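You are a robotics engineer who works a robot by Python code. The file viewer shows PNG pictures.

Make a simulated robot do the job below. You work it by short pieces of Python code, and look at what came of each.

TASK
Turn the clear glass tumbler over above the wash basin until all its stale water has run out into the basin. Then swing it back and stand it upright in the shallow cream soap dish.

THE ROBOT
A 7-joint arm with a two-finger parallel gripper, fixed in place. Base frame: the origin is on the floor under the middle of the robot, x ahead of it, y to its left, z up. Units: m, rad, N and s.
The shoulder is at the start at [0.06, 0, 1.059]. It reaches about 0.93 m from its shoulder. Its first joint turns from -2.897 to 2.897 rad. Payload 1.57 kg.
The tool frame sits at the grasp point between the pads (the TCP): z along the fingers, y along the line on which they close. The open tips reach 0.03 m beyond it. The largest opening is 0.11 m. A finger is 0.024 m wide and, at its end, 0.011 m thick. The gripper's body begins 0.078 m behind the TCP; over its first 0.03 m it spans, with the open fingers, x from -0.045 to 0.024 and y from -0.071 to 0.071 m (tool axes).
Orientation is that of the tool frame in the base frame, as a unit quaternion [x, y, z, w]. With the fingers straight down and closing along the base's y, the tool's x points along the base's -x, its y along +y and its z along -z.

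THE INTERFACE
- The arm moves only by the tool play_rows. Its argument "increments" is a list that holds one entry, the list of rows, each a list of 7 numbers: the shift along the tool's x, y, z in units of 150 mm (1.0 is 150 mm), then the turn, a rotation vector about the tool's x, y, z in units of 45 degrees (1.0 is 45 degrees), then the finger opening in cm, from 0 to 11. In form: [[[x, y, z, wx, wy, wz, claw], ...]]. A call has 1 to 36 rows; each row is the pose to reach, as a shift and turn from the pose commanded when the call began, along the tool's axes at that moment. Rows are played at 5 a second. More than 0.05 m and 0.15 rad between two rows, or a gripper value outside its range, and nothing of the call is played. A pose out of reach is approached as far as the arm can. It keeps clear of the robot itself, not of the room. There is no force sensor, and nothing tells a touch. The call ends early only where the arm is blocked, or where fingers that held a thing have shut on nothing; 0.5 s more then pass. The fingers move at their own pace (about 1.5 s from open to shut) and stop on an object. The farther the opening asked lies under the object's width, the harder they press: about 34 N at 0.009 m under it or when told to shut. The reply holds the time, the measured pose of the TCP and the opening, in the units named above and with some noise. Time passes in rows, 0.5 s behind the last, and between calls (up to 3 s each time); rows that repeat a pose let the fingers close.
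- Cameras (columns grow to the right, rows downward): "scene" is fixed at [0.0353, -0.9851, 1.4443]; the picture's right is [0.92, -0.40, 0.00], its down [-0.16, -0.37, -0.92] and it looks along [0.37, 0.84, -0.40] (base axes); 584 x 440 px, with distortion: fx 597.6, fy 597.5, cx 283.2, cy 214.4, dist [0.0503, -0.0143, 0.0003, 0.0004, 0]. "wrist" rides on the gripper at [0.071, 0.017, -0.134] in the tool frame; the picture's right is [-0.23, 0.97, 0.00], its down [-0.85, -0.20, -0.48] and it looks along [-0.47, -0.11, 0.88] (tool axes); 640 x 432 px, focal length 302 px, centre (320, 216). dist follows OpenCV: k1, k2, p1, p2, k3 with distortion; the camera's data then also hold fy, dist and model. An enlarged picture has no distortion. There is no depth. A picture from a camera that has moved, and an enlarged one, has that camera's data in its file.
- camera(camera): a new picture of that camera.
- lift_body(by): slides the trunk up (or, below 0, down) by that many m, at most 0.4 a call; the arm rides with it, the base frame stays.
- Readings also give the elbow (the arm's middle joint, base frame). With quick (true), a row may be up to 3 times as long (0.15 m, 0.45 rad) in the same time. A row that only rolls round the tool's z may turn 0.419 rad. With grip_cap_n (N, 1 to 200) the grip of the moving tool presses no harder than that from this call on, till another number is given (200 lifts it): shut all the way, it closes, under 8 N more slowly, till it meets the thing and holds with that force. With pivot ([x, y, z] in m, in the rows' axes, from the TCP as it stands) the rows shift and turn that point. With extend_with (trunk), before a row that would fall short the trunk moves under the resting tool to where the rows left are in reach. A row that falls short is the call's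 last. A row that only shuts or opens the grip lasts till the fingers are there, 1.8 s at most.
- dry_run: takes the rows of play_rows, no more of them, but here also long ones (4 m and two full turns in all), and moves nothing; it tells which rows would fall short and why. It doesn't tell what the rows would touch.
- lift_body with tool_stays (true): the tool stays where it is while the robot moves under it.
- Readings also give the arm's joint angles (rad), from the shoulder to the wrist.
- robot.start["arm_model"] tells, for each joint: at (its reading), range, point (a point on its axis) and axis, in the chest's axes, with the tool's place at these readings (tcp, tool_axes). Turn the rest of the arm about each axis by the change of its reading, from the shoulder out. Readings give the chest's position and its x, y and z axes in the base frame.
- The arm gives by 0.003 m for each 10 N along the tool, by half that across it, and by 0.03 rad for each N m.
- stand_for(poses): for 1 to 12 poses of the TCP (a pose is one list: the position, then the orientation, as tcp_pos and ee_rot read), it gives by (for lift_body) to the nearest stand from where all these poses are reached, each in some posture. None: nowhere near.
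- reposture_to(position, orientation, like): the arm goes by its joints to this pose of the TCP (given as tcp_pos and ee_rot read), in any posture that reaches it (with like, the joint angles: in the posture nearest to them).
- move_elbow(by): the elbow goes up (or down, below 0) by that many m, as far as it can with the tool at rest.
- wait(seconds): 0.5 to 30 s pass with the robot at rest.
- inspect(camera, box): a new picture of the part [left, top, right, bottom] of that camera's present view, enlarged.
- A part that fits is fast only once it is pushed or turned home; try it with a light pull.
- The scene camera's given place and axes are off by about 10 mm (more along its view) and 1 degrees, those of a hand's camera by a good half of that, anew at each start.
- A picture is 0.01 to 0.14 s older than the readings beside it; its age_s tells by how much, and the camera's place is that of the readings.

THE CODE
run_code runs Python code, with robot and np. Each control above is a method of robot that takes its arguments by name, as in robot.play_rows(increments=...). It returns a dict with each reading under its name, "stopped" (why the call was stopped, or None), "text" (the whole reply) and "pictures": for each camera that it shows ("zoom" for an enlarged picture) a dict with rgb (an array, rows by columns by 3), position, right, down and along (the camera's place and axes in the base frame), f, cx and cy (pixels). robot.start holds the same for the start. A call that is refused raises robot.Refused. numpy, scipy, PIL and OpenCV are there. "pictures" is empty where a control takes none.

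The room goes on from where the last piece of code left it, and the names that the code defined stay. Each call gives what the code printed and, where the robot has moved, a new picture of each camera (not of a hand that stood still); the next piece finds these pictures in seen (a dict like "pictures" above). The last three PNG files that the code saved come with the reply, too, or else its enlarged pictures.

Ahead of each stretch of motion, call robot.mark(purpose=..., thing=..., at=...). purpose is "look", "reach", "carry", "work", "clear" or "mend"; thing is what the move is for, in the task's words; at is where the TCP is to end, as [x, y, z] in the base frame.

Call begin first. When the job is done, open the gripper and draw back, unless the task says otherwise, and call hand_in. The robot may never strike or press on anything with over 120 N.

Request:
begin()

```text
The code runs in /workdir/runs/start0.
clock: 0.0
tcp_pos: [0.4803, 0.0327, 1.0949]
ee_rot: [0.0, 1.0, 0.0, 0.0]
grip_width: 0.11
joint angles: [-0.079, -0.155, 0.407, 1.471, 0.0, 1.421, 0.079]
elbow: [0.1073, 0.0018, 1.355]
trunk travel left (down, up): [-0.466, 0.124]
chest position: [-0.0001, 0.0007, 1.0593]
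chest axes: [[1.0, -0.0004, 0.0], [0.0004, 1.0, -0.0001], [0.0, 0.0001, 1.0]]
at 0 s; pictures: scene, wrist
```

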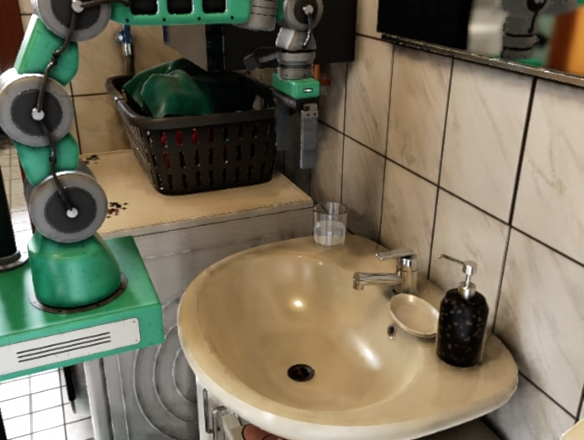

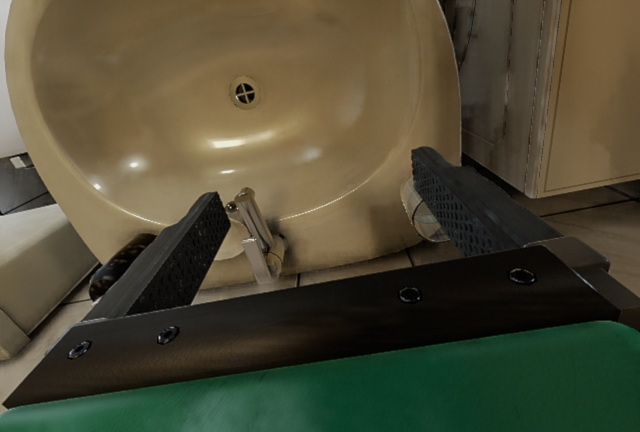

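```python
import json
print(robot.start.keys())
print(robot.start['arm_model'])
for k,v in robot.start['pictures'].items():
    print(k,{a:b for a,b in v.items() if a!='rgb'})
from PIL import Image
r=robot.inspect(camera='scene',box=[280,170,400,260]); z1=r['pictures']['zoom']; print({a:b for a,b in z1.items() if a!='rgb'}, z1['rgb'].shape)
Image.fromarray(z1['rgb']).save('a.png')
r=robot.inspect(camera='scene',box=[340,235,510,375]); z2=r['pictures']['zoom']; print({a:b for a,b in z2.items() if a!='rgb'})
Image.fromarray(z2['rgb']).save('b.png')
r=robot.inspect(camera='scene',box=[150,120,584,440]); z3=r['pictures']['zoom']
Image.fromarray(z3['rgb']).save('c.png')
```

```text
dict_keys(['stopped', 'text', 'clock', 'tcp_pos', 'ee_rot', 'grip_width', 'joint angles', 'elbow', 'trunk travel left (down, up)', 'chest position', 'chest axes', 'pictures', 'arm_model'])
{'at': [-0.07819, -0.15551, 0.40614, 1.47096, 0.0, 1.42, 0.07854], 'range': [[-2.86234, 2.86234], [-1.46608, 2.05949], [-0.45379, 1.65806], [0.03491, 2.56563], [-1.46608, 1.46608], [-2.00713, 2.00713], [-3.00197, 3.00197]], 'point': [[0.06, 0.0, -0.164], [0.06, -0.0001, 0.0001], [0.0359, -0.002, 0.1546], [0.1104, 0.0039, 0.2969], [0.4046, 0.0269, 0.2896], [0.4808, 0.0329, 0.2779], [0.4808, 0.0329, 0.2079]], 'axis': [[0.0, 0.0001, -1.0], [-0.0782, 0.9969, 0.0001], [-0.0782, 0.9969, 0.0001], [-0.0782, 0.9969, 0.0001], [-0.1498, -0.0117, -0.9886], [-0.0781, 0.9969, 0.0001], [-0.0001, 0.0, -1.0]], 'slides': [False, False, False, False, False, False, False], 'tcp': [0.4808, 0.0329, 0.0349], 'tool_axes': [[-1.0, 0.0003, 0.0001], [0.0003, 1.0, 0.0], [-0.0001, 0.0, -1.0]]}
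scene {'position': array([ 0.0353, -0.9851,  1.4443]), 'right': array([ 0.9164, -0.4002,  0.    ]), 'down': array([-0.1606, -0.3678, -0.9159]), 'along': array([ 0.3665,  0.8394, -0.4013]), 'f': 597.6, 'cx': 283.2, 'cy': 214.4, 'fy': 597.5, 'dist': array([ 0.0503, -0.0143,  0.0003,  0.0004,  0.    ]), 'model': 'radial', 'age_s': 0.114}
wrist {'position': array([0.4091, 0.0492, 1.2285]), 'right': array([2.270e-01, 9.739e-01, 1.000e-04]), 'down': array([ 0.8551, -0.1994,  0.4786]), 'along': array([ 0.4661, -0.1086, -0.878 ]), 'f': 302.4, 'cx': 320.0, 'cy': 216.0, 'age_s': 0.043}
{'position': array([ 0.0353, -0.9851,  1.4443]), 'right': array([ 0.9164, -0.4002,  0.    ]), 'down': array([-0.1606, -0.3678, -0.9159]), 'along': array([ 0.3665,  0.8394, -0.4013]), 'f': 2914.5, 'cx': 15.5, 'cy': 218.5, 'age_s': 0.114} (443, 584, 3)
{'position': array([ 0.0353, -0.9851,  1.4443]), 'right': array([ 0.9164, -0.4002,  0.    ]), 'down': array([-0.1606, -0.3678, -0.9159]), 'along': array([ 0.3665,  0.8394, -0.4013]), 'f': 1897.0, 'cx': -155.2, 'cy': -64.9, 'age_s': 0.114}
at 0 s; pictures: a.png, b.png, c.png
```

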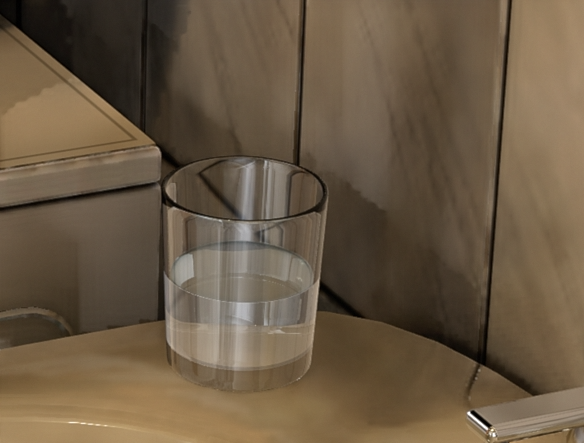

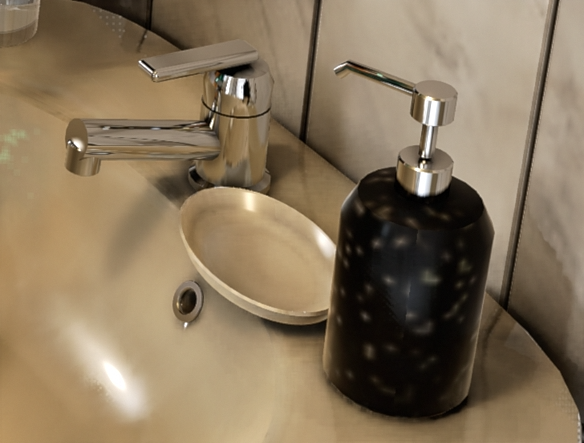

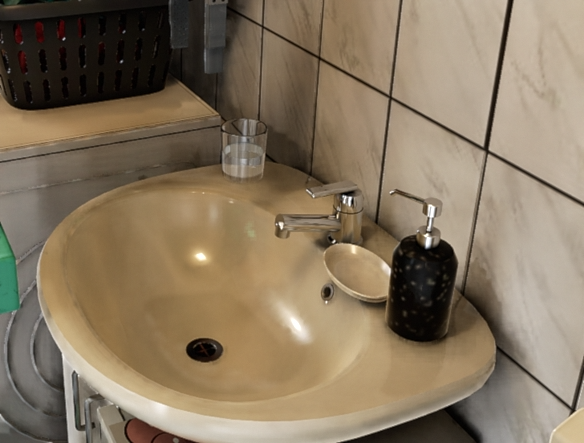

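```python
r=robot.inspect(camera='wrist',box=[360,140,500,270]); w1=r['pictures']['zoom']; print({a:b for a,b in w1.items() if a!='rgb'}, w1['rgb'].shape)
Image.fromarray(w1['rgb']).save('a.png')
r=robot.inspect(camera='wrist',box=[170,170,330,300]); w2=r['pictures']['zoom']; print({a:b for a,b in w2.items() if a!='rgb'})
Image.fromarray(w2['rgb']).save('b.png')
r=robot.inspect(camera='wrist',box=[190,55,300,130]); w3=r['pictures']['zoom'];print({a:b for a,b in w3.items() if a!='rgb'})
Image.fromarray(w3['rgb']).save('c.png')
```

```text
{'position': array([0.4091, 0.0492, 1.2285]), 'right': array([2.270e-01, 9.739e-01, 1.000e-04]), 'down': array([ 0.8551, -0.1994,  0.4786]), 'along': array([ 0.4661, -0.1086, -0.878 ]), 'f': 1005.0, 'cx': -45.5, 'cy': 252.6, 'age_s': 0.043} (432, 640, 3)
{'position': array([0.4091, 0.0492, 1.2285]), 'right': array([2.270e-01, 9.739e-01, 1.000e-04]), 'down': array([ 0.8551, -0.1994,  0.4786]), 'along': array([ 0.4661, -0.1086, -0.878 ]), 'f': 1005.0, 'cx': 552.6, 'cy': 152.9, 'age_s': 0.043}
{'position': array([0.4091, 0.0492, 1.2285]), 'right': array([2.270e-01, 9.739e-01, 1.000e-04]), 'down': array([ 0.8551, -0.1994,  0.4786]), 'along': array([ 0.4661, -0.1086, -0.878 ]), 'f': 1742.0, 'cx': 752.0, 'cy': 927.4, 'age_s': 0.043}
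at 0 s; pictures: a.png, b.png, c.png
```

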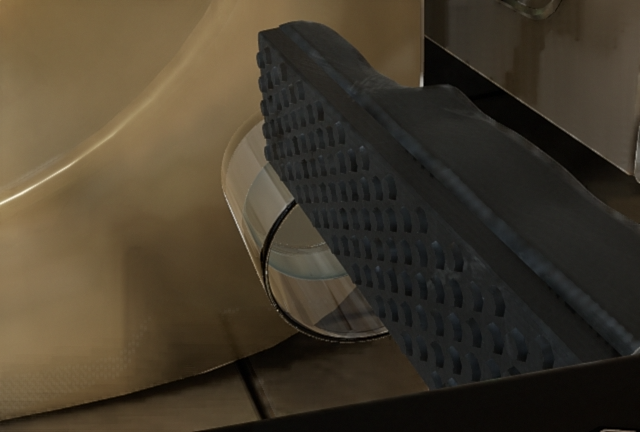

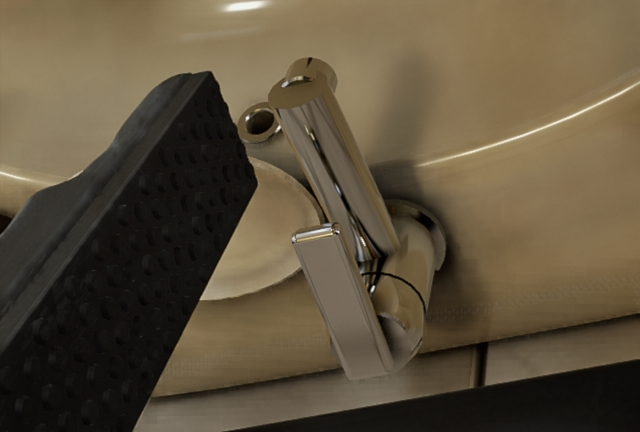

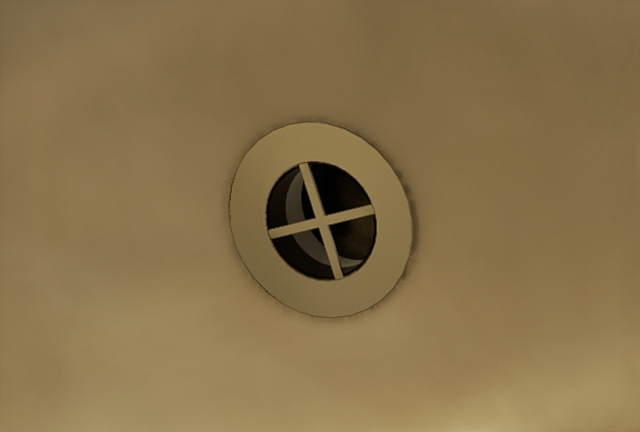

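```python
import cv2
from scipy.spatial.transform import Rotation as Rot
from scipy.optimize import least_squares
def ray(c,u,v):
    if 'dist' in c and c.get('dist') is not None:
        K=np.array([[c['f'],0,c['cx']],[0,c.get('fy',c['f']),c['cy']],[0,0,1]])
        x,y=cv2.undistortPoints(np.array([[[u,v]]],float),K,np.array(c['dist']))[0,0]
    else:
        x=(u-c['cx'])/c['f']; y=(v-c['cy'])/c['f']
    d=x*np.array(c['right'])+y*np.array(c['down'])+np.array(c['along'])
    return np.array(c['position']),d/np.linalg.norm(d)
def proj(c,P):
    P=np.atleast_2d(P)-c['position']
    x=P@c['right']/(P@c['along']); y=P@c['down']/(P@c['along'])
    if 'dist' in c:
        k1,k2,p1,p2,k3=c['dist']; r2=x*x+y*y; s=1+k1*r2+k2*r2**2+k3*r2**3
        x,y=x*s+2*p1*x*y+p2*(r2+2*x*x), y*s+p1*(r2+2*y*y)+2*p2*x*y
    return np.stack([c['cx']+c['f']*x,c['cy']+c.get('fy',c['f'])*y],1)
def tri(*obs):
    A=np.zeros((3,3));b=np.zeros(3);rs=[]
    for c,u,v in obs:
        o,d=ray(c,u,v);M=np.eye(3)-np.outer(d,d);A+=M;b+=M@o;rs.append((o,d))
    P=np.linalg.solve(A,b)
    return P,[float(np.linalg.norm(np.cross(P-o,d))) for o,d in rs]
def onz(c,u,v,z):
    o,d=ray(c,u,v);return o+d*(z-o[2])/d[2]
np.set_printoptions(precision=4,suppress=True)
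S0=robot.start['pictures']['scene'];W0=robot.start['pictures']['wrist']
r=robot.inspect(camera='scene',box=[260,345,340,405]); z4=r['pictures']['zoom']
Image.fromarray(z4['rgb']).save('a.png')
r=robot.inspect(camera='scene',box=[230,60,380,180]); z5=r['pictures']['zoom']
Image.fromarray(z5['rgb']).save('b.png')
r=robot.inspect(camera='scene',box=[370,275,470,350]); z6=r['pictures']['zoom']
Image.fromarray(z6['rgb']).save('c.png')
print('drain',tri((S0,300.5,373),(w3,321,220)))
print('overflow',tri((z2,187,300),(w2,259,122)))
print('lever tip',tri((z2,147,68),(w2,316,234)))
print('spout',tri((z2,76,133),(w2,298,95)))
print(proj(z5,[[0.4803,0.0327+.06,1.0949-.03],[0.4803,0.0327-.06,1.0949-.03]]))
```

```text
drain (array([ 0.4513, -0.096 ,  0.6627]), [0.009620833770364457, 0.009620833770364394])
overflow (array([ 0.6177, -0.1598,  0.7571]), [0.01087407569297113, 0.010874075692971332])
lever tip (array([ 0.6168, -0.0988,  0.8893]), [0.011555215552601536, 0.011555215552601633])
spout (array([ 0.5688, -0.0972,  0.8548]), [0.010988705309364723, 0.010988705309364499])
[[168.7081 351.5406]
 [259.8097 419.1472]]
at 0 s; pictures: a.png, b.png, c.png
```

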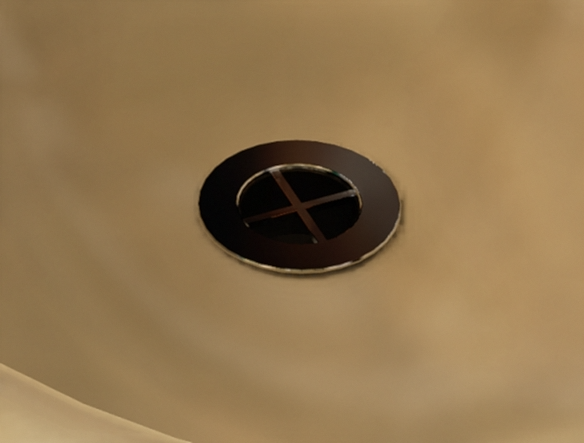

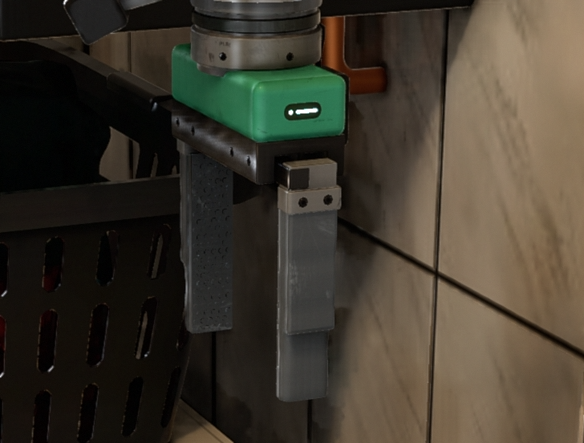

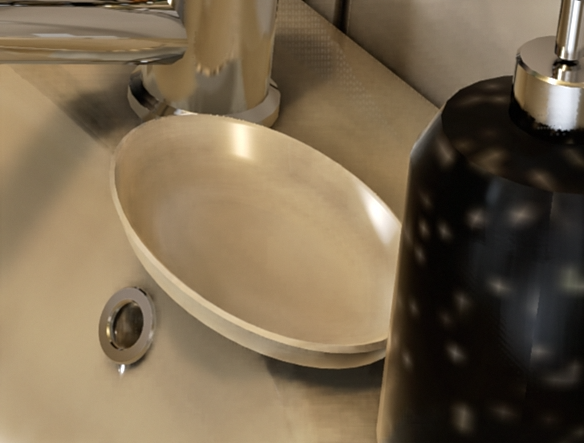

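```python
def T_of(r):
    return np.array(r['tcp_pos']),Rot.from_quat(r['ee_rot']).as_matrix()
p0,R0=T_of(robot.start)
for sy in (1,-1):
  for sx in (1,-1):
    for yy in (0.055,0.066):
        P=p0+R0@np.array([sx*0.012,sy*yy,0.03])
        print(sx,sy*yy,proj(w1 if sy>0 else w2,P),proj(z5,P))
r=robot.inspect(camera='scene',box=[255,115,345,180]); z7=r['pictures']['zoom']
Image.fromarray(z7['rgb']).resize((1168,886),Image.BICUBIC).save('a.png')
r=robot.inspect(camera='wrist',box=[440,130,640,265]); w4=r['pictures']['zoom']
Image.fromarray(w4['rgb']).save('b.png')
r=robot.inspect(camera='wrist',box=[40,190,240,325]); w5=r['pictures']['zoom']
Image.fromarray(w5['rgb']).save('c.png')
print(z7['f'],z7['cx'],z7['cy'])
```

```text
1 0.055 [[260.8209  39.9085]] [[151.9731 356.8709]]
1 0.066 [[327.9409  25.0859]] [[144.4422 351.1479]]
-1 0.055 [[272.3145 168.9725]] [[192.2864 351.4166]]
-1 0.066 [[335.2711 155.9573]] [[184.5066 345.7755]]
1 -0.055 [[236.9953  77.5529]] [[234.1171 419.2945]]
1 -0.066 [[179.3381  90.2858]] [[243.0832 426.1081]]
-1 -0.055 [[284.3477 190.4317]] [[277.0899 412.9069]]
-1 -0.066 [[229.7651 201.7157]] [[286.3402 419.6142]]
3881.7 183.0 655.2
at 0 s; pictures: a.png, b.png, c.png
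```

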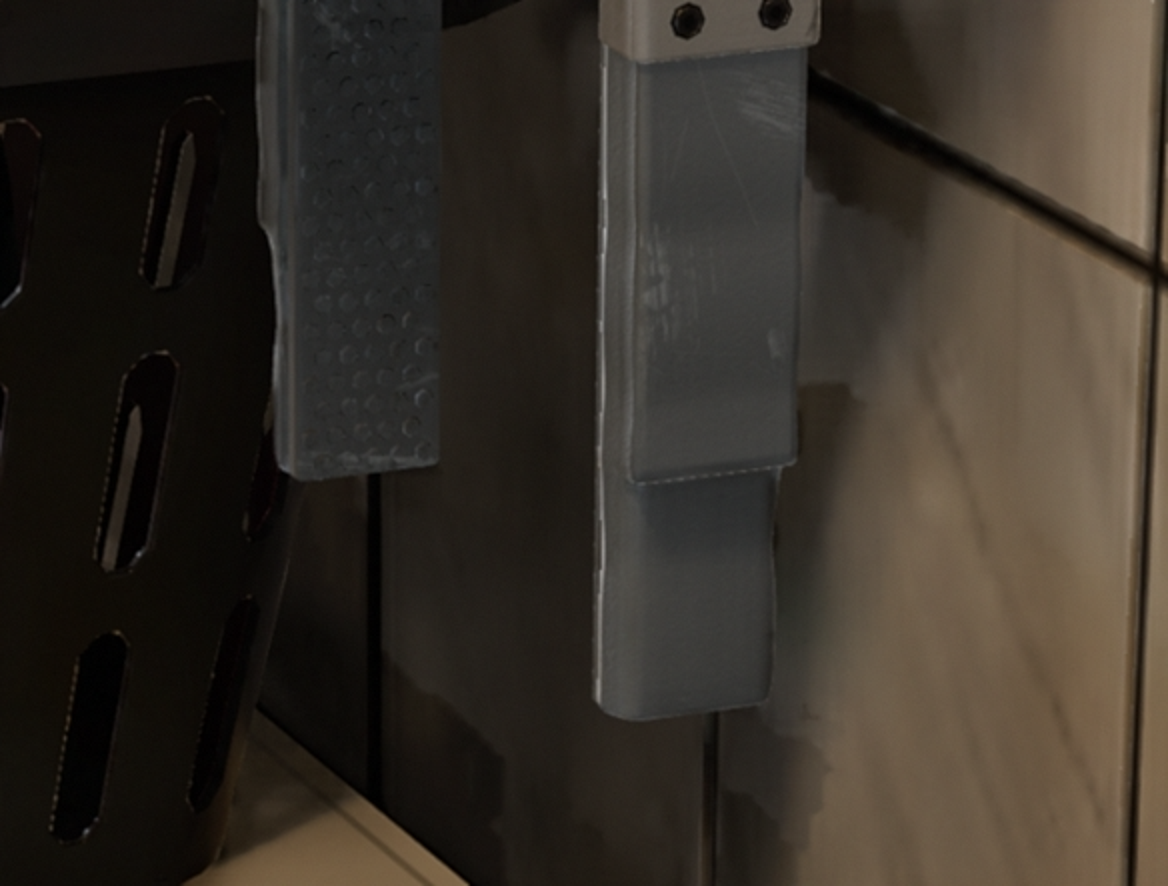

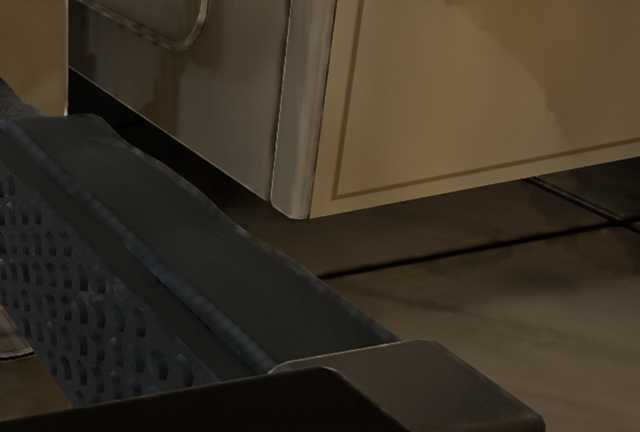

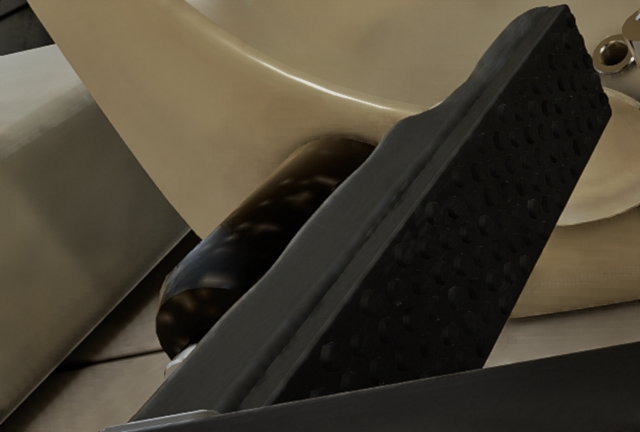

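```python
def corr_scene(c,x):
    Rm=Rot.from_rotvec(x[3:6]).as_matrix(); d=dict(c)
    d['position']=np.array(c['position'])+x[:3]
    for k in('right','down','along'): d[k]=Rm@np.array(c[k])
    return d
def corr_wrist(c,x):
    C=np.stack([c['right'],c['down'],c['along']],1); d=dict(c)
    d['position']=np.array(c['position'])+C@x[:3]
    C2=C@Rot.from_rotvec(x[3:6]).as_matrix()
    d['right'],d['down'],d['along']=C2.T
    return d
def is_scene(c): return np.linalg.norm(np.array(c['position'])-S0['position'])<1e-3
def C(c,x=None):
    x=X if x is None else x
    return corr_scene(c,x[:6]) if is_scene(c) else corr_wrist(c,x[6:12])
LM={'drain':[(z4,299,206),(w3,321,220)],
 'overflow':[(z6,127,325),(w2,259,122)],
 'lever':[(z2,147,67),(w2,316,234)],
 'wm_in':[(z1,137,138),(w4,335,195)],
 'wm_c':[(z1,157,146),(w4,310,218)]}
# known points: (cam,u,v,pose,tool xyz)
KN=[(w1,259,32,(p0,R0),(0.012,0.055,0.03)),(w1,267,160,(p0,R0),(-0.012,0.055,0.03)),
    (w2,210,71,(p0,R0),(0.012,-0.055,0.03)),(w2,257,185,(p0,R0),(-0.012,-0.055,0.03)),
    (z7,298/2,480/2,(p0,R0),(0.012,0.055,0.03)),(z7,438/2,463/2,(p0,R0),(-0.012,0.055,0.03)),
    (z7,594/2,700/2,(p0,R0),(0.012,-0.055,0.03))]
def BA():
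    names=list(LM)
    def f(x):
        res=[x[:3]/0.012,x[3:6]/0.015,x[6:9]/0.005,x[9:12]/0.009,[x[12]/0.001]]
        for i,n in enumerate(names):
            P=x[13+3*i:16+3*i]
            for c,u,v in LM[n]:
                s=0.0007 if is_scene(c) else 0.002
                res.append((proj(C(c,x),P)[0]-[u,v])/c['f']/s)
        for c,u,v,(p,R),t in KN:
            t=np.array(t,float); t[1]+=np.sign(t[1])*x[12]
            s=0.001 if is_scene(c) else 0.005
            res.append((proj(C(c,x),p+R@t)[0]-[u,v])/c['f']/s)
        for c,a,b,d in LINES:
            cc=C(c,x); n=np.cross(ray(cc,*a)[1],ray(cc,*b)[1]); n/=np.linalg.norm(n)
            res.append([n@d/0.003])
        return np.concatenate(res)
    x0=np.concatenate([np.zeros(13)]+[tri(*LM[n])[0] for n in names])
    s=least_squares(f,x0)
    print('x',s.x[:13],'cost',s.cost); print(np.round(s.fun,1))
    for i,n in enumerate(names): print(n,s.x[13+3*i:16+3*i])
    return s.x[:13]
LINES=[]
X=BA()
r=robot.inspect(camera='scene',box=[300,20,584,330]); z8=r['pictures']['zoom']
Image.fromarray(z8['rgb']).resize((1168,886),Image.BICUBIC).save('a.png')
r=robot.inspect(camera='scene',box=[0,0,330,250]); z9=r['pictures']['zoom']
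Image.fromarray(z9['rgb']).resize((1168,886),Image.BICUBIC).save('b.png')
print(z8['rgb'].shape,z9['rgb'].shape)
```

```text
x [-0.0059  0.0022 -0.0067 -0.0062 -0.0017  0.015   0.0024  0.0013  0.0031
  0.0018  0.0021 -0.0022  0.001 ] cost 3.238797686847194
[-0.5  0.2 -0.6 -0.4 -0.1  1.   0.5  0.3  0.6  0.2  0.2 -0.2  1.   0.3
 -0.   0.  -0.3  0.  -0.   0.  -0.  -0.2  0.2 -0.   0.3 -0.6  0.3 -0.
  0.5  0.6 -0.3  0.  -0.5 -0.6 -0.5  0.1  0.3  0.1  0.   0.5  0.3 -0.1
 -0.1  0.2 -0.2 -0.1  0.2]
drain [ 0.4451 -0.0925  0.6498]
overflow [ 0.6114 -0.1545  0.7493]
lever [ 0.6084 -0.0923  0.8841]
wm_in [0.6437 0.3123 0.8482]
wm_c [0.6534 0.3048 0.8456]
(443, 584, 3) (443, 584, 3)
at 0 s; pictures: a.png, b.png
```

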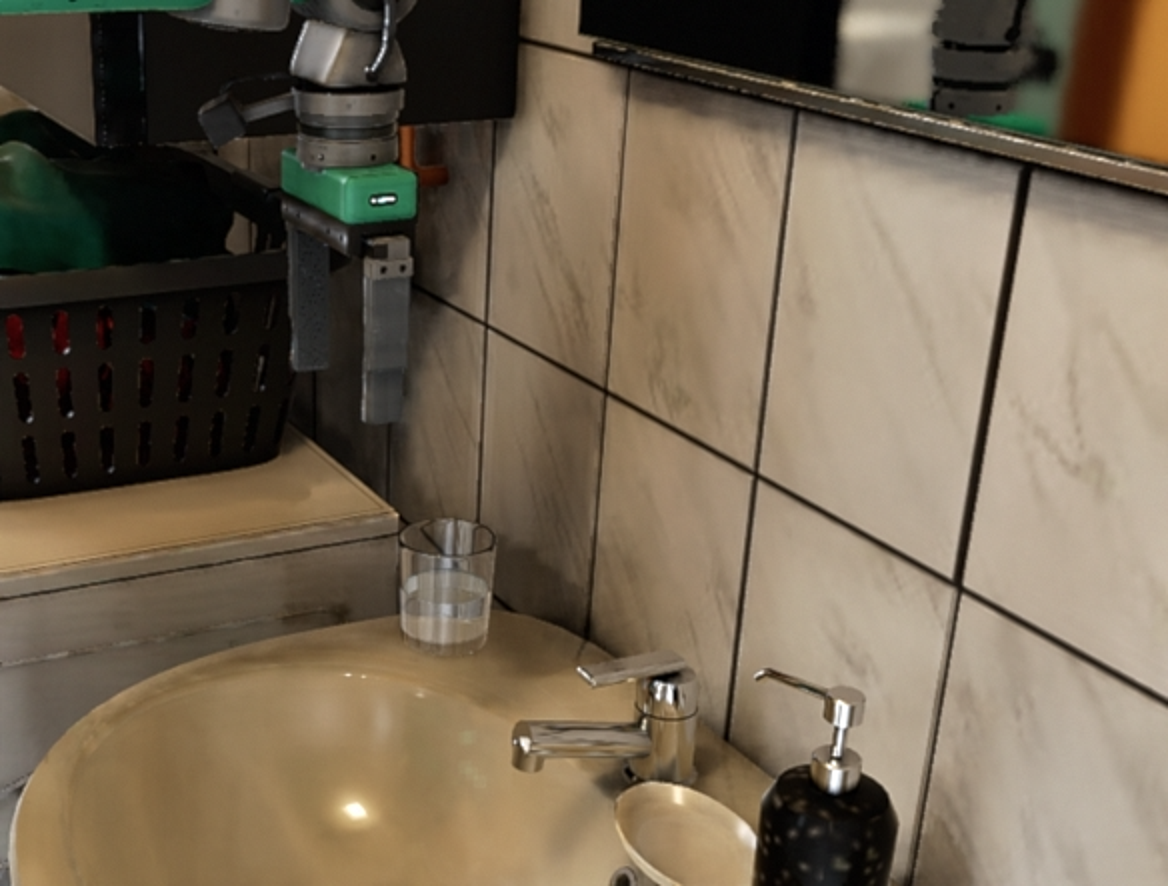

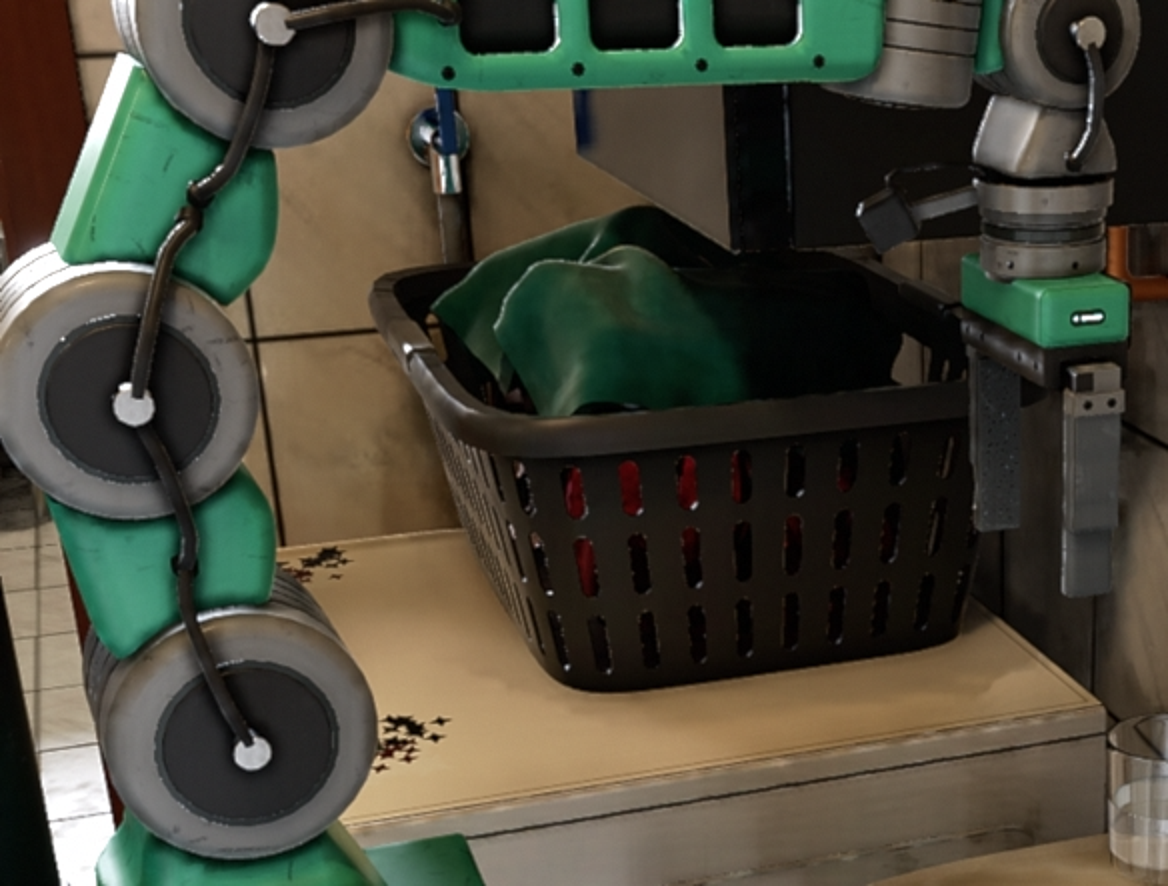

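```python
ez=np.array([0,0,1.])
h=lambda a:((a[0]-.5)/2,(a[1]-.5)/2)
LINES=[(z8,h((1026,172)),h((912,880)),ez),(z8,h((796,112)),h((727,738)),ez),(z8,h((628,72)),h((588,636)),ez),(z8,h((494,122)),h((478,515)),ez)]
X=BA()
def fit_circle(obs,x0):
    def f(q):
        res=[]
        for c,pts in obs:
            for u,v in pts:
                P=onz(C(c),u,v,q[2]); res.append(np.hypot(P[0]-q[0],P[1]-q[1])-q[3])
        return np.array(res)
    s=least_squares(f,x0); return s.x,np.abs(s.fun).max()
rim_s=[(162,188),(328,190),(245,156),(245,223),(185,166),(305,168),(190,213),(300,215)]
rim_w=[(295,201),(271,228),(260,262),(268,297),(297,328),(340,342),(385,335)]
print('rim',fit_circle([(z1,rim_s),(w1,rim_w)],[0.62,0.14,0.88,0.04]))
def fit_ell(obs,x0):
    def f(q):
        res=[]
        for c,pts in obs:
            for u,v in pts:
                P=onz(C(c),u,v,q[2])[:2]-q[:2]; ca,sa=np.cos(q[5]),np.sin(q[5])
                a=P[0]*ca+P[1]*sa;b=-P[0]*sa+P[1]*ca
                res.append((np.hypot(a/q[3],b/q[4])-1)*0.05)
        return np.array(res)
    s=least_squares(f,x0); return s.x,np.abs(s.fun).max()
dish_s=[(110,170),(122,138),(150,119),(195,114),(250,123),(310,148),(360,181),(398,220),(385,346),(340,351),(290,343),(230,317),(170,274),(128,226)]
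dish_w=[(254,158),(290,174),(315,200),(326,225),(300,271),(260,290),(205,300)]
print('dish',fit_ell([(z6,dish_s),(w2,dish_w)],[0.63,-0.19,0.82,0.045,0.07,0]))
```

```text
x [-0.0032 -0.0001 -0.0118  0.0001  0.0018  0.0161  0.0024  0.0021  0.003
  0.0063  0.0022 -0.0013  0.0011] cost 4.476285623377222
[-0.3 -0.  -1.   0.   0.1  1.1  0.5  0.4  0.6  0.7  0.2 -0.1  1.1  0.3
 -0.   0.  -0.3  0.1 -0.   0.  -0.1 -0.1  0.1 -0.   0.2 -0.6  0.3 -0.
  0.5  0.6 -0.2  0.  -0.5 -0.6 -0.6  0.2  0.3  0.1  0.1  0.5  0.4 -0.1
  0.1  0.1 -0.  -0.2 -0.  -1.1  0.3  0.3  0.2]
drain [ 0.4431 -0.0916  0.6508]
overflow [ 0.6095 -0.1538  0.7491]
lever [ 0.6073 -0.092   0.8836]
wm_in [0.6412 0.3106 0.8509]
wm_c [0.6508 0.3032 0.8481]
rim (array([0.6318, 0.166 , 0.8805, 0.0403]), np.float64(0.001044470291261597))
dish (array([ 0.6357, -0.1881,  0.8023,  0.0438,  0.0711, -0.1175]), np.float64(0.00116466741677142))
at 0 s; pictures: none, as the robot has not moved
```

```python
def fit_zr(c,pts,xy,x0):
    f=lambda q:[np.linalg.norm(onz(C(c),u,v,q[0])[:2]-xy)-q[1] for u,v in pts]
    s=least_squares(f,x0);return s.x,s.fun
G=np.array([0.6318,0.166])
print('base',fit_zr(z1,[(167,357),(312,360),(240,393),(200,386),(280,387)],G,[0.79,0.035]))
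print('water',fit_zr(z1,[(164,268),(320,272),(243,303),(200,296),(290,296)],G,[0.83,0.035]))
for z in (0.78,0.785,0.79):
    print(z,'disp base',[onz(C(z2),u,v,z)[:2] for u,v in [(324,372),(395,419),(470,392),(350,405),(440,414)]])
    print(' tap base',[onz(C(z6),u,v,z)[:2] for u,v in [(127,98),(281,108)]],[onz(C(w2),u,v,z)[:2] for u,v in [(390,199),(430,213),(446,245)]])
    print(' deck back edge',[onz(C(w2),u,v,z)[:2] for u,v in [(150,398),(420,354),(638,314)]],[onz(C(z2),u,v,z)[:2] for u,v in [(300,141),(355,183),(500,308)]])
r=robot.inspect(camera='scene',box=[415,245,515,375]); z10=r['pictures']['zoom']
Image.fromarray(z10['rgb']).resize((1168,886),Image.BICUBIC).save('a.png')
Image.fromarray(z6['rgb']).resize((1168,886),Image.BICUBIC).save('b.png')
r=robot.inspect(camera='wrist',box=[200,195,300,275]); w6=r['pictures']['zoom']
Image.fromarray(np.clip(w6['rgb']*1.6,0,255).astype('uint8')).resize((1280,864),Image.BICUBIC).save('c.png')
```

```text
base (array([0.7886, 0.0358]), array([ 0.0001,  0.    ,  0.0007,  0.0001, -0.001 ]))
water (array([0.8377, 0.0379]), array([ 0.0004, -0.0002,  0.0006,  0.0001, -0.0009]))
0.78 disp base [array([ 0.6166, -0.28  ]), array([ 0.6272, -0.3294]), array([ 0.6801, -0.3262]), array([ 0.6121, -0.31  ]), array([ 0.6524, -0.3354])]
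 tap base [array([ 0.6587, -0.071 ]), array([ 0.7054, -0.0981])] [array([ 0.6541, -0.0907]), array([ 0.667 , -0.0729]), array([ 0.688 , -0.0702])]
 deck back edge [array([ 0.7513, -0.2666]), array([ 0.7556, -0.1047]), array([0.7558, 0.0206])] [array([ 0.7562, -0.0582]), array([ 0.7571, -0.1185]), array([ 0.7493, -0.2688])]
0.785 disp base [array([ 0.6121, -0.2854]), array([ 0.6226, -0.3345]), array([ 0.6751, -0.3313]), array([ 0.6077, -0.3152]), array([ 0.6476, -0.3404])]
 tap base [array([ 0.6539, -0.078 ]), array([ 0.7002, -0.1049])] [array([ 0.6514, -0.0891]), array([ 0.6641, -0.0715]), array([ 0.685 , -0.0689])]
 deck back edge [array([ 0.7475, -0.263 ]), array([ 0.7517, -0.1029]), array([0.752, 0.021])] [array([ 0.7506, -0.0653]), array([ 0.7515, -0.1252]), array([ 0.7438, -0.2743])]
0.79 disp base [array([ 0.6077, -0.2908]), array([ 0.6181, -0.3395]), array([ 0.6702, -0.3363]), array([ 0.6032, -0.3204]), array([ 0.6429, -0.3454])]
 tap base [array([ 0.6491, -0.085 ]), array([ 0.695 , -0.1117])] [array([ 0.6487, -0.0875]), array([ 0.6613, -0.0701]), array([ 0.6819, -0.0675])]
 deck back edge [array([ 0.7438, -0.2595]), array([ 0.7479, -0.1012]), array([0.7481, 0.0213])] [array([ 0.7451, -0.0724]), array([ 0.746 , -0.1318]), array([ 0.7383, -0.2798])]
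at 0 s; pictures: a.png, b.png, c.png
```

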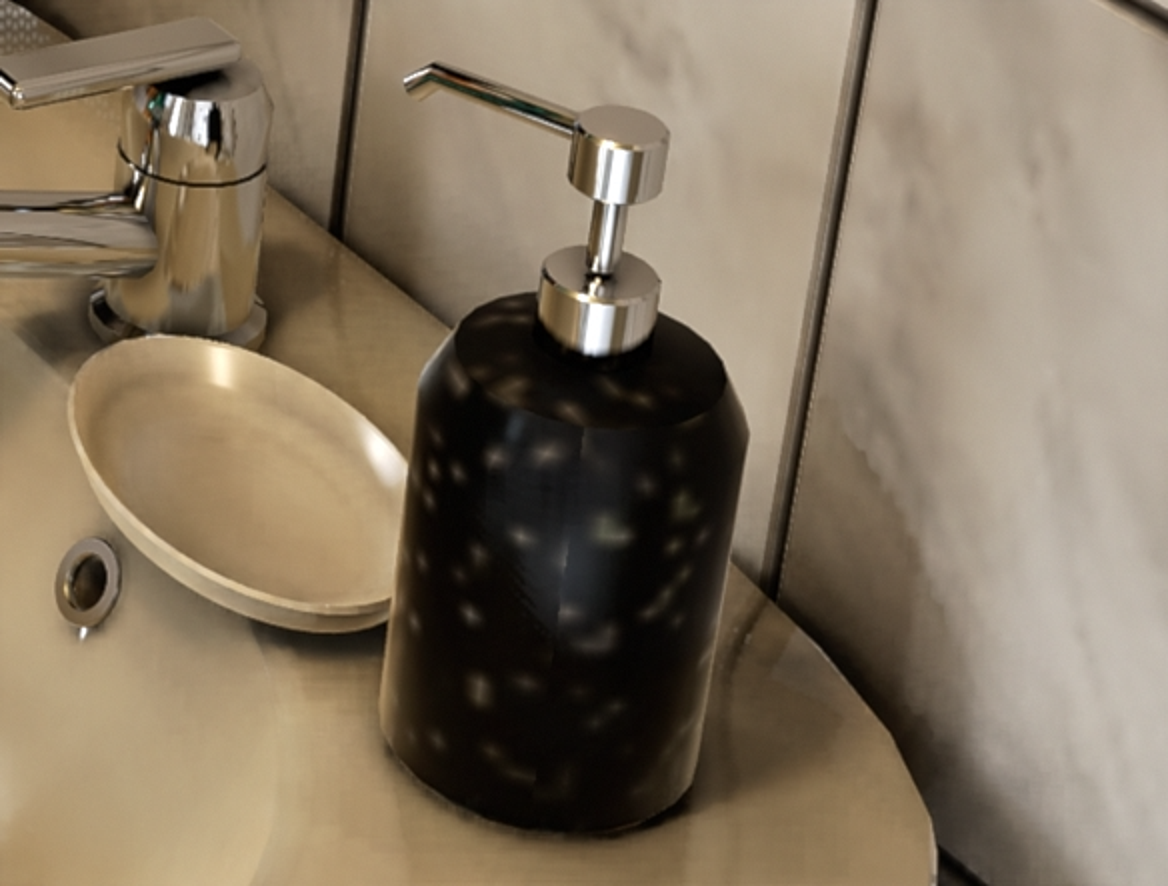

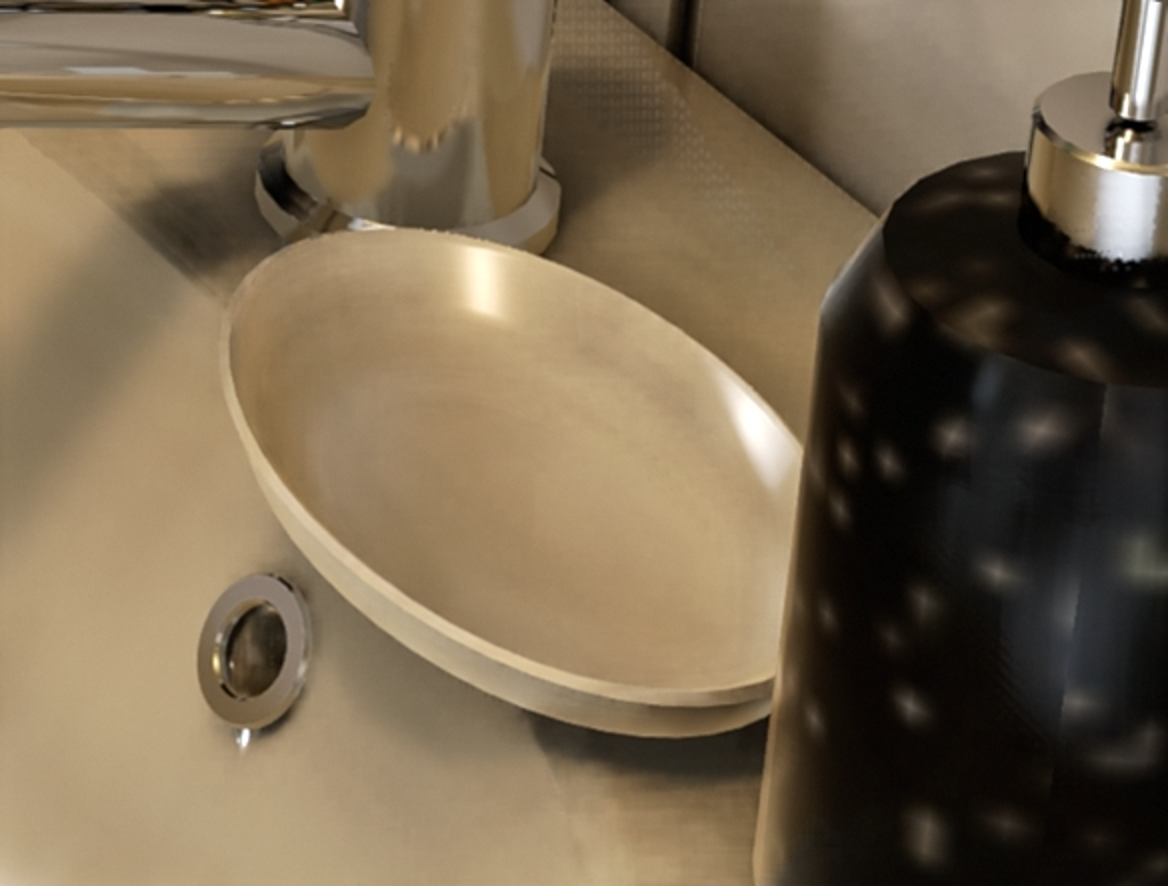

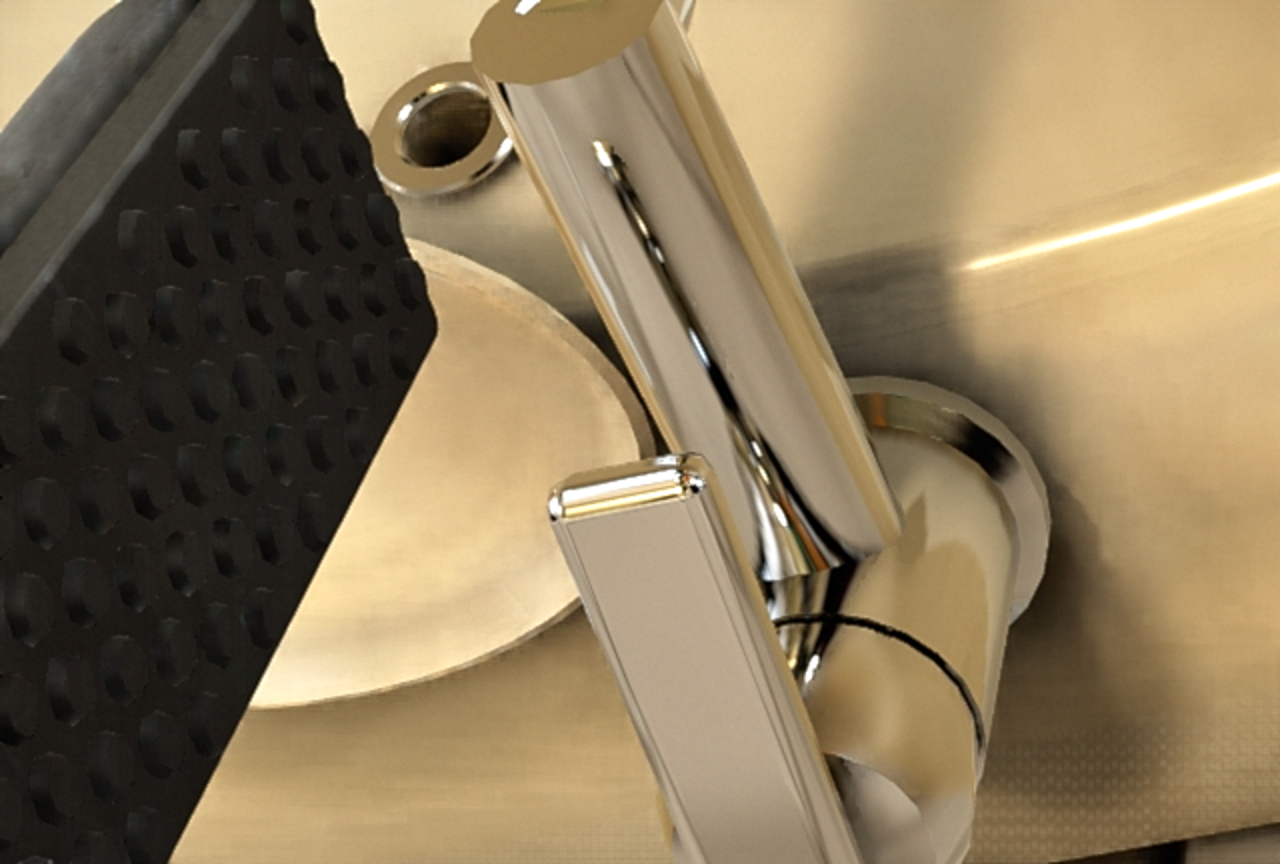

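```python
for z in (0.87,0.895):
    print('platform',z,[onz(C(S0),u,v,z)[:2] for u,v in [(133,237),(163,307),(0,330),(78,292)]])
print('basin outer',[onz(C(S0),u,v,0.785)[:2] for u,v in [(180,310),(200,272),(250,248),(310,236),(200,368),(260,405),(340,425),(430,420),(500,395),(517,372)]])
print('basin inner',[onz(C(S0),u,v,0.785)[:2] for u,v in [(197,310),(220,275),(260,257),(305,254),(350,270),(215,355),(270,395),(330,410),(390,400),(422,362),(415,340)]])
print('basin inner w',[onz(C(W0),u,v,0.785)[:2] for u,v in [(30,60),(45,140),(97,187),(150,220),(290,218),(370,180),(410,130),(420,60)]])
print('disp spout',[onz(C(z10),410/2,85/2,z) for z in (0.94,0.95,0.96)],'head',[onz(C(z10),620/2,125/2,z) for z in (0.95,0.96,0.97)])
AM=robot.start['arm_model']
def FK(q,chest=np.array([0,0,1.0593]),pts=False):
    R=np.eye(3);t=np.zeros(3);out=[]
    for i in range(7):
        a=np.array(AM['axis'][i]);a=a/np.linalg.norm(a);p=np.array(AM['point'][i])
        out.append(R@p+t+chest)
        Ri=Rot.from_rotvec(a*(q[i]-AM['at'][i])).as_matrix()
        t=R@(p-Ri@p)+t;R=R@Ri
    P=R@np.array(AM['tcp'])+t+chest;Rt=R@np.array(AM['tool_axes']).T
    return (P,Rt,out) if pts else (P,Rt)
lo,hi=np.array(AM['range']).T
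def IK(P,Rt,q0):
    f=lambda q:np.concatenate([(FK(q)[0]-P)*100,Rot.from_matrix(FK(q)[1]@Rt.T).as_rotvec()*30,(q-q0)*0.05])
    s=least_squares(f,np.clip(q0,lo+1e-3,hi-1e-3),bounds=(lo,hi));return s.x,np.abs(s.fun[:6]).max()
def Rtool(yaw,pitch,roll=0):
    base=np.array([[0,0,1.],[0,1,0],[-1,0,0]]) # z fwd, x down
    return Rot.from_euler('ZY',[yaw,pitch],degrees=True).as_matrix()@base@Rot.from_euler('z',roll,degrees=True).as_matrix()
q0=np.array(robot.start['joint angles'])
for nm,P,Rt in [('grasp',[0.632,0.166,0.845],Rtool(20,20)),('pour0',[0.49,0,0.87],Rtool(0,10,0)),('pour30',[0.49,0,0.87],Rtool(30,10,0)),('pour-30',[0.47,-0.15,0.87],Rtool(-30,10,0)),('place',[0.636,-0.188,0.85],Rtool(0,20))]:
    q,e=IK(np.array(P),Rt,q0);print(nm,q,round(e,3),np.array(FK(q,pts=True)[2][3:6]).round(3).tolist())
```

```text
platform 0.87 [array([0.1805, 0.2122]), array([ 0.1802, -0.0886]), array([-0.0753, -0.0526]), array([0.0506, 0.0209])]
platform 0.895 [array([0.174 , 0.1589]), array([ 0.1737, -0.1285]), array([-0.0706, -0.0941]), array([ 0.0498, -0.0238])]
basin outer [array([0.2311, 0.0229]), array([0.3082, 0.1561]), array([0.4495, 0.2233]), array([0.6095, 0.2274]), array([ 0.2196, -0.1667]), array([ 0.2817, -0.2906]), array([ 0.3767, -0.3765]), array([ 0.5065, -0.4186]), array([ 0.6416, -0.4142]), array([ 0.707 , -0.3799])]
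basin inner [array([0.2619, 0.0097]), array([0.3449, 0.126 ]), array([0.4553, 0.1709]), array([0.5577, 0.1441]), array([0.6179, 0.0355]), array([ 0.2533, -0.1423]), array([ 0.3044, -0.2754]), array([ 0.3772, -0.3425]), array([ 0.4744, -0.3586]), array([ 0.5761, -0.2981]), array([ 0.6014, -0.2401])]
basin inner w [array([ 0.3354, -0.3169]), array([ 0.4309, -0.3647]), array([ 0.5143, -0.3327]), array([ 0.5875, -0.2801]), array([ 0.6365, -0.0515]), array([0.5996, 0.0883]), array([0.5364, 0.1558]), array([0.4492, 0.1763])]
disp spout [array([ 0.6432, -0.2284,  0.94  ]), array([ 0.6308, -0.2438,  0.95  ]), array([ 0.6184, -0.2592,  0.96  ])] head [array([ 0.6658, -0.2815,  0.95  ]), array([ 0.6527, -0.2961,  0.96  ]), array([ 0.6396, -0.3107,  0.97  ])]
grasp [-0.2024  0.0403  1.1538  1.47   -0.1858 -0.7323 -0.1754] 0.0 [[0.222, 0.033, 1.239], [0.386, 0.067, 0.996], [0.417, 0.088, 0.928]]
pour0 [-0.0264 -0.5265  1.4258  2.0031  0.0646 -1.1563  0.0637] 0.0 [[0.127, 0.002, 1.263], [0.232, 0.004, 0.987], [0.251, 0.0, 0.912]]
pour30 [ 0.7956 -0.0823  1.4532  1.5852 -1.3483 -0.2107 -1.3397] 0.0 [[0.163, -0.106, 1.21], [0.227, -0.17, 0.929], [0.283, -0.12, 0.912]]
pour-30 [-0.1942 -0.4869  1.6581  1.7505  1.0979 -0.7561  1.0806] 0.001 [[0.144, 0.016, 1.224], [0.242, 0.036, 0.947], [0.263, -0.03, 0.912]]
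place [ 0.6185  0.1513  1.144   1.3246 -0.677  -0.5161 -0.6163] 0.0 [[0.21, -0.107, 1.221], [0.355, -0.21, 0.985], [0.408, -0.188, 0.933]]
at 0 s; pictures: none, as the robot has not moved
```

```python
from scipy.spatial.transform import Slerp
cmdP,cmdR=p0.copy(),R0.copy()
def rows_of(poses):
    out=[]
    for P,Rt,g in poses:
        d=cmdR.T@(np.array(P)-cmdP)/0.15
        w=Rot.from_matrix(cmdR.T@Rt).as_rotvec()/(np.pi/4)
        out.append([*map(float,d),*map(float,w),float(g)])
    return out
def steps(poses):
    Ps=[cmdP]+[np.array(p[0]) for p in poses];Rs=[cmdR]+[p[1] for p in poses]
    return max(np.linalg.norm(a-b) for a,b in zip(Ps,Ps[1:])),max(Rot.from_matrix(a.T@b).magnitude() for a,b in zip(Rs,Rs[1:]))
def play(poses,**k):
    global cmdP,cmdR,last
    last=robot.play_rows(increments=[rows_of(poses)],**k)
    print(last['text'])
    if last['stopped'] is None: cmdP,cmdR=np.array(poses[-1][0],float),poses[-1][1]
    else: print('STOPPED',last['stopped'])
    P,Rm=T_of(last);print('err',P-cmdP,Rot.from_matrix(Rm@cmdR.T).as_rotvec())
    return last
sm=lambda s:s*s*(3-2*s)
YAW,PIT=25,22
Rg=Rtool(YAW,PIT);Pg=np.array([0.632,0.166,0.84])
Ppre=Pg-0.095*Rg[:,2]
N=18
app=[]
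for i in range(1,N+1):
    s=sm(i/N)
    P=(1-s)**2*p0+2*s*(1-s)*np.array([0.50,0.10,0.93])+s*s*Ppre
    app.append((P,Slerp([0,1],Rot.from_matrix([R0,Rg]))(s).as_matrix(),11))
print(Ppre,steps(app))
q=q0
for P,Rt,g in app[1::2]:
    q,e=IK(P,Rt,q);print(P,q,round(e,3),FK(q,pts=True)[2][5])
route=app[2::3]+[(Pg,Rg,11),(Pg+[0,0,0.03],Rg,8),([0.50,0.0,0.86],Rtool(5,PIT),8),([0.50,0,0.85],Rtool(5,15,60),8),([0.50,-0.02,0.86],Rtool(5,10,120),8),([0.50,-0.03,0.87],Rtool(5,8,165),8),([0.50,-0.02,0.86],Rtool(5,10,90),8),([0.49,-0.1,0.87],Rtool(0,PIT,0),8),([0.52,-0.19,0.87],Rtool(0,PIT,0),8),([0.636,-0.188,0.87],Rtool(0,PIT),8),([0.636,-0.188,0.843],Rtool(0,PIT),8)]
print(Rtool(5,10,90)@[-1,0,0])
print(robot.dry_run(increments=[rows_of(route)])['text'])
```

```text
[0.5522 0.1288 0.8756] (np.float64(0.022478326945585585), 0.10418454319568778)
[0.4817 0.0373 1.0837] [-0.08   -0.192   0.4267  1.5162 -0.027   1.35    0.0933] 0.0 [0.472  0.0351 1.3265]
[0.4858 0.0491 1.055 ] [-0.092  -0.2767  0.481   1.6287 -0.0563  1.1587  0.0968] 0.0 [0.4503 0.0403 1.2953]
[0.4927 0.065  1.0168] [-0.109  -0.3777  0.5585  1.7723 -0.0761  0.8808  0.0749] 0.0 [0.4212 0.0454 1.2482]
[0.5024 0.0821 0.9766] [-0.1205 -0.4596  0.6548  1.9078 -0.0998  0.5451  0.0305] 0.0 [0.3915 0.0478 1.1901]
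[0.5143 0.0981 0.9402] [-0.1167 -0.4922  0.7714  1.9947 -0.1414  0.1822 -0.041 ] 0.0 [0.3672 0.0469 1.1267]
[0.5273 0.1113 0.9112] [-0.091  -0.4628  0.9055  2.0037 -0.2175 -0.1638 -0.1502] 0.0 [0.3524 0.0434 1.0656]
[0.5395 0.1209 0.8911] [-0.0459 -0.3909  1.0408  1.9385 -0.3384 -0.4344 -0.3002] 0.0 [0.3468 0.0388 1.0143]
[0.5486 0.1268 0.8794] [ 0.0001 -0.3203  1.1512  1.8444 -0.4714 -0.5898 -0.4518] 0.0 [0.347  0.0351 0.9794]
[0.5522 0.1288 0.8756] [ 0.0198 -0.2896  1.1963  1.7973 -0.5333 -0.6377 -0.5196] 0.0 [0.348  0.0336 0.9666]
[ 0.0872 -0.9962  0.    ]
would fall short: row 12, 13 (row 12: the arm would meet the robot's body; short by 0.005 m and 0.279 rad; another posture of the arm reaches the last pose; with extend_with the robot looks for a place from which the rows are in reach)
at 0 s; pictures: scene, wrist
```

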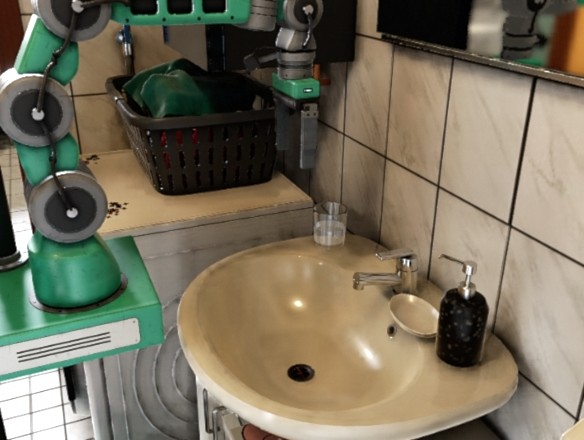

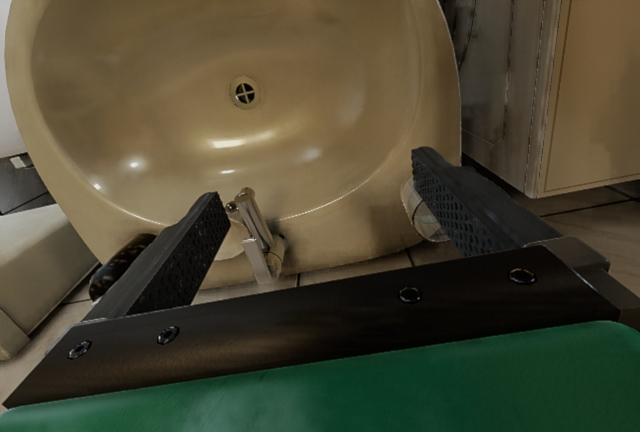

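```python
ax_t=Rg.T@ez
def tilt(Rt): return np.degrees(np.arccos((Rt@ax_t)[2]))
for yaw,pit,roll,P in [(5,8,150,[0.50,-0.03,0.87]),(5,8,145,[0.50,-0.03,0.87]),(5,15,165,[0.50,-0.03,0.87]),(15,8,165,[0.50,-0.0,0.87]),(25,8,165,[0.50,-0.0,0.87]),(25,10,165,[0.50,0.02,0.86]),(20,10,160,[0.50,0.01,0.86]),(25,5,170,[0.50,0.02,0.87])]:
    route=app[5::6]+[(Pg,Rg,11),(Pg+[0,0,0.03],Rg,8),(P,Rtool(yaw,PIT),8)]+[(P,Rtool(yaw,PIT+(pit-PIT)*s,roll*s),8) for s in (0.2,0.4,0.6,0.8,0.9,1,0.8,0.6,0.3,0)]+[([0.52,-0.19,0.87],Rtool(0,PIT,0),8),([0.636,-0.188,0.87],Rtool(0,PIT),8),([0.636,-0.188,0.843],Rtool(0,PIT),8)]
    print(yaw,pit,roll,round(tilt(Rtool(yaw,pit,roll))),robot.dry_run(increments=[rows_of(route)])['text'])
```

```text
5 8 150 138 would fall short: row 12 (row 12: the arm would meet the robot's body; short by 0.0 m and 0.175 rad; another posture of the arm reaches the last pose; with extend_with the robot looks for a place from which the rows are in reach)
5 8 145 134 would fall short: row 12 (row 12: the arm would meet the robot's body; short by 0.0 m and 0.192 rad; another posture of the arm reaches the last pose; with extend_with the robot looks for a place from which the rows are in reach)
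5 15 165 140 every row is in reach
15 8 165 147 every row is in reach
25 8 165 147 every row is in reach
25 10 165 145 every row is in reach
20 10 160 142 every row is in reach
25 5 170 151 every row is in reach
at 0 s; pictures: scene, wrist
```

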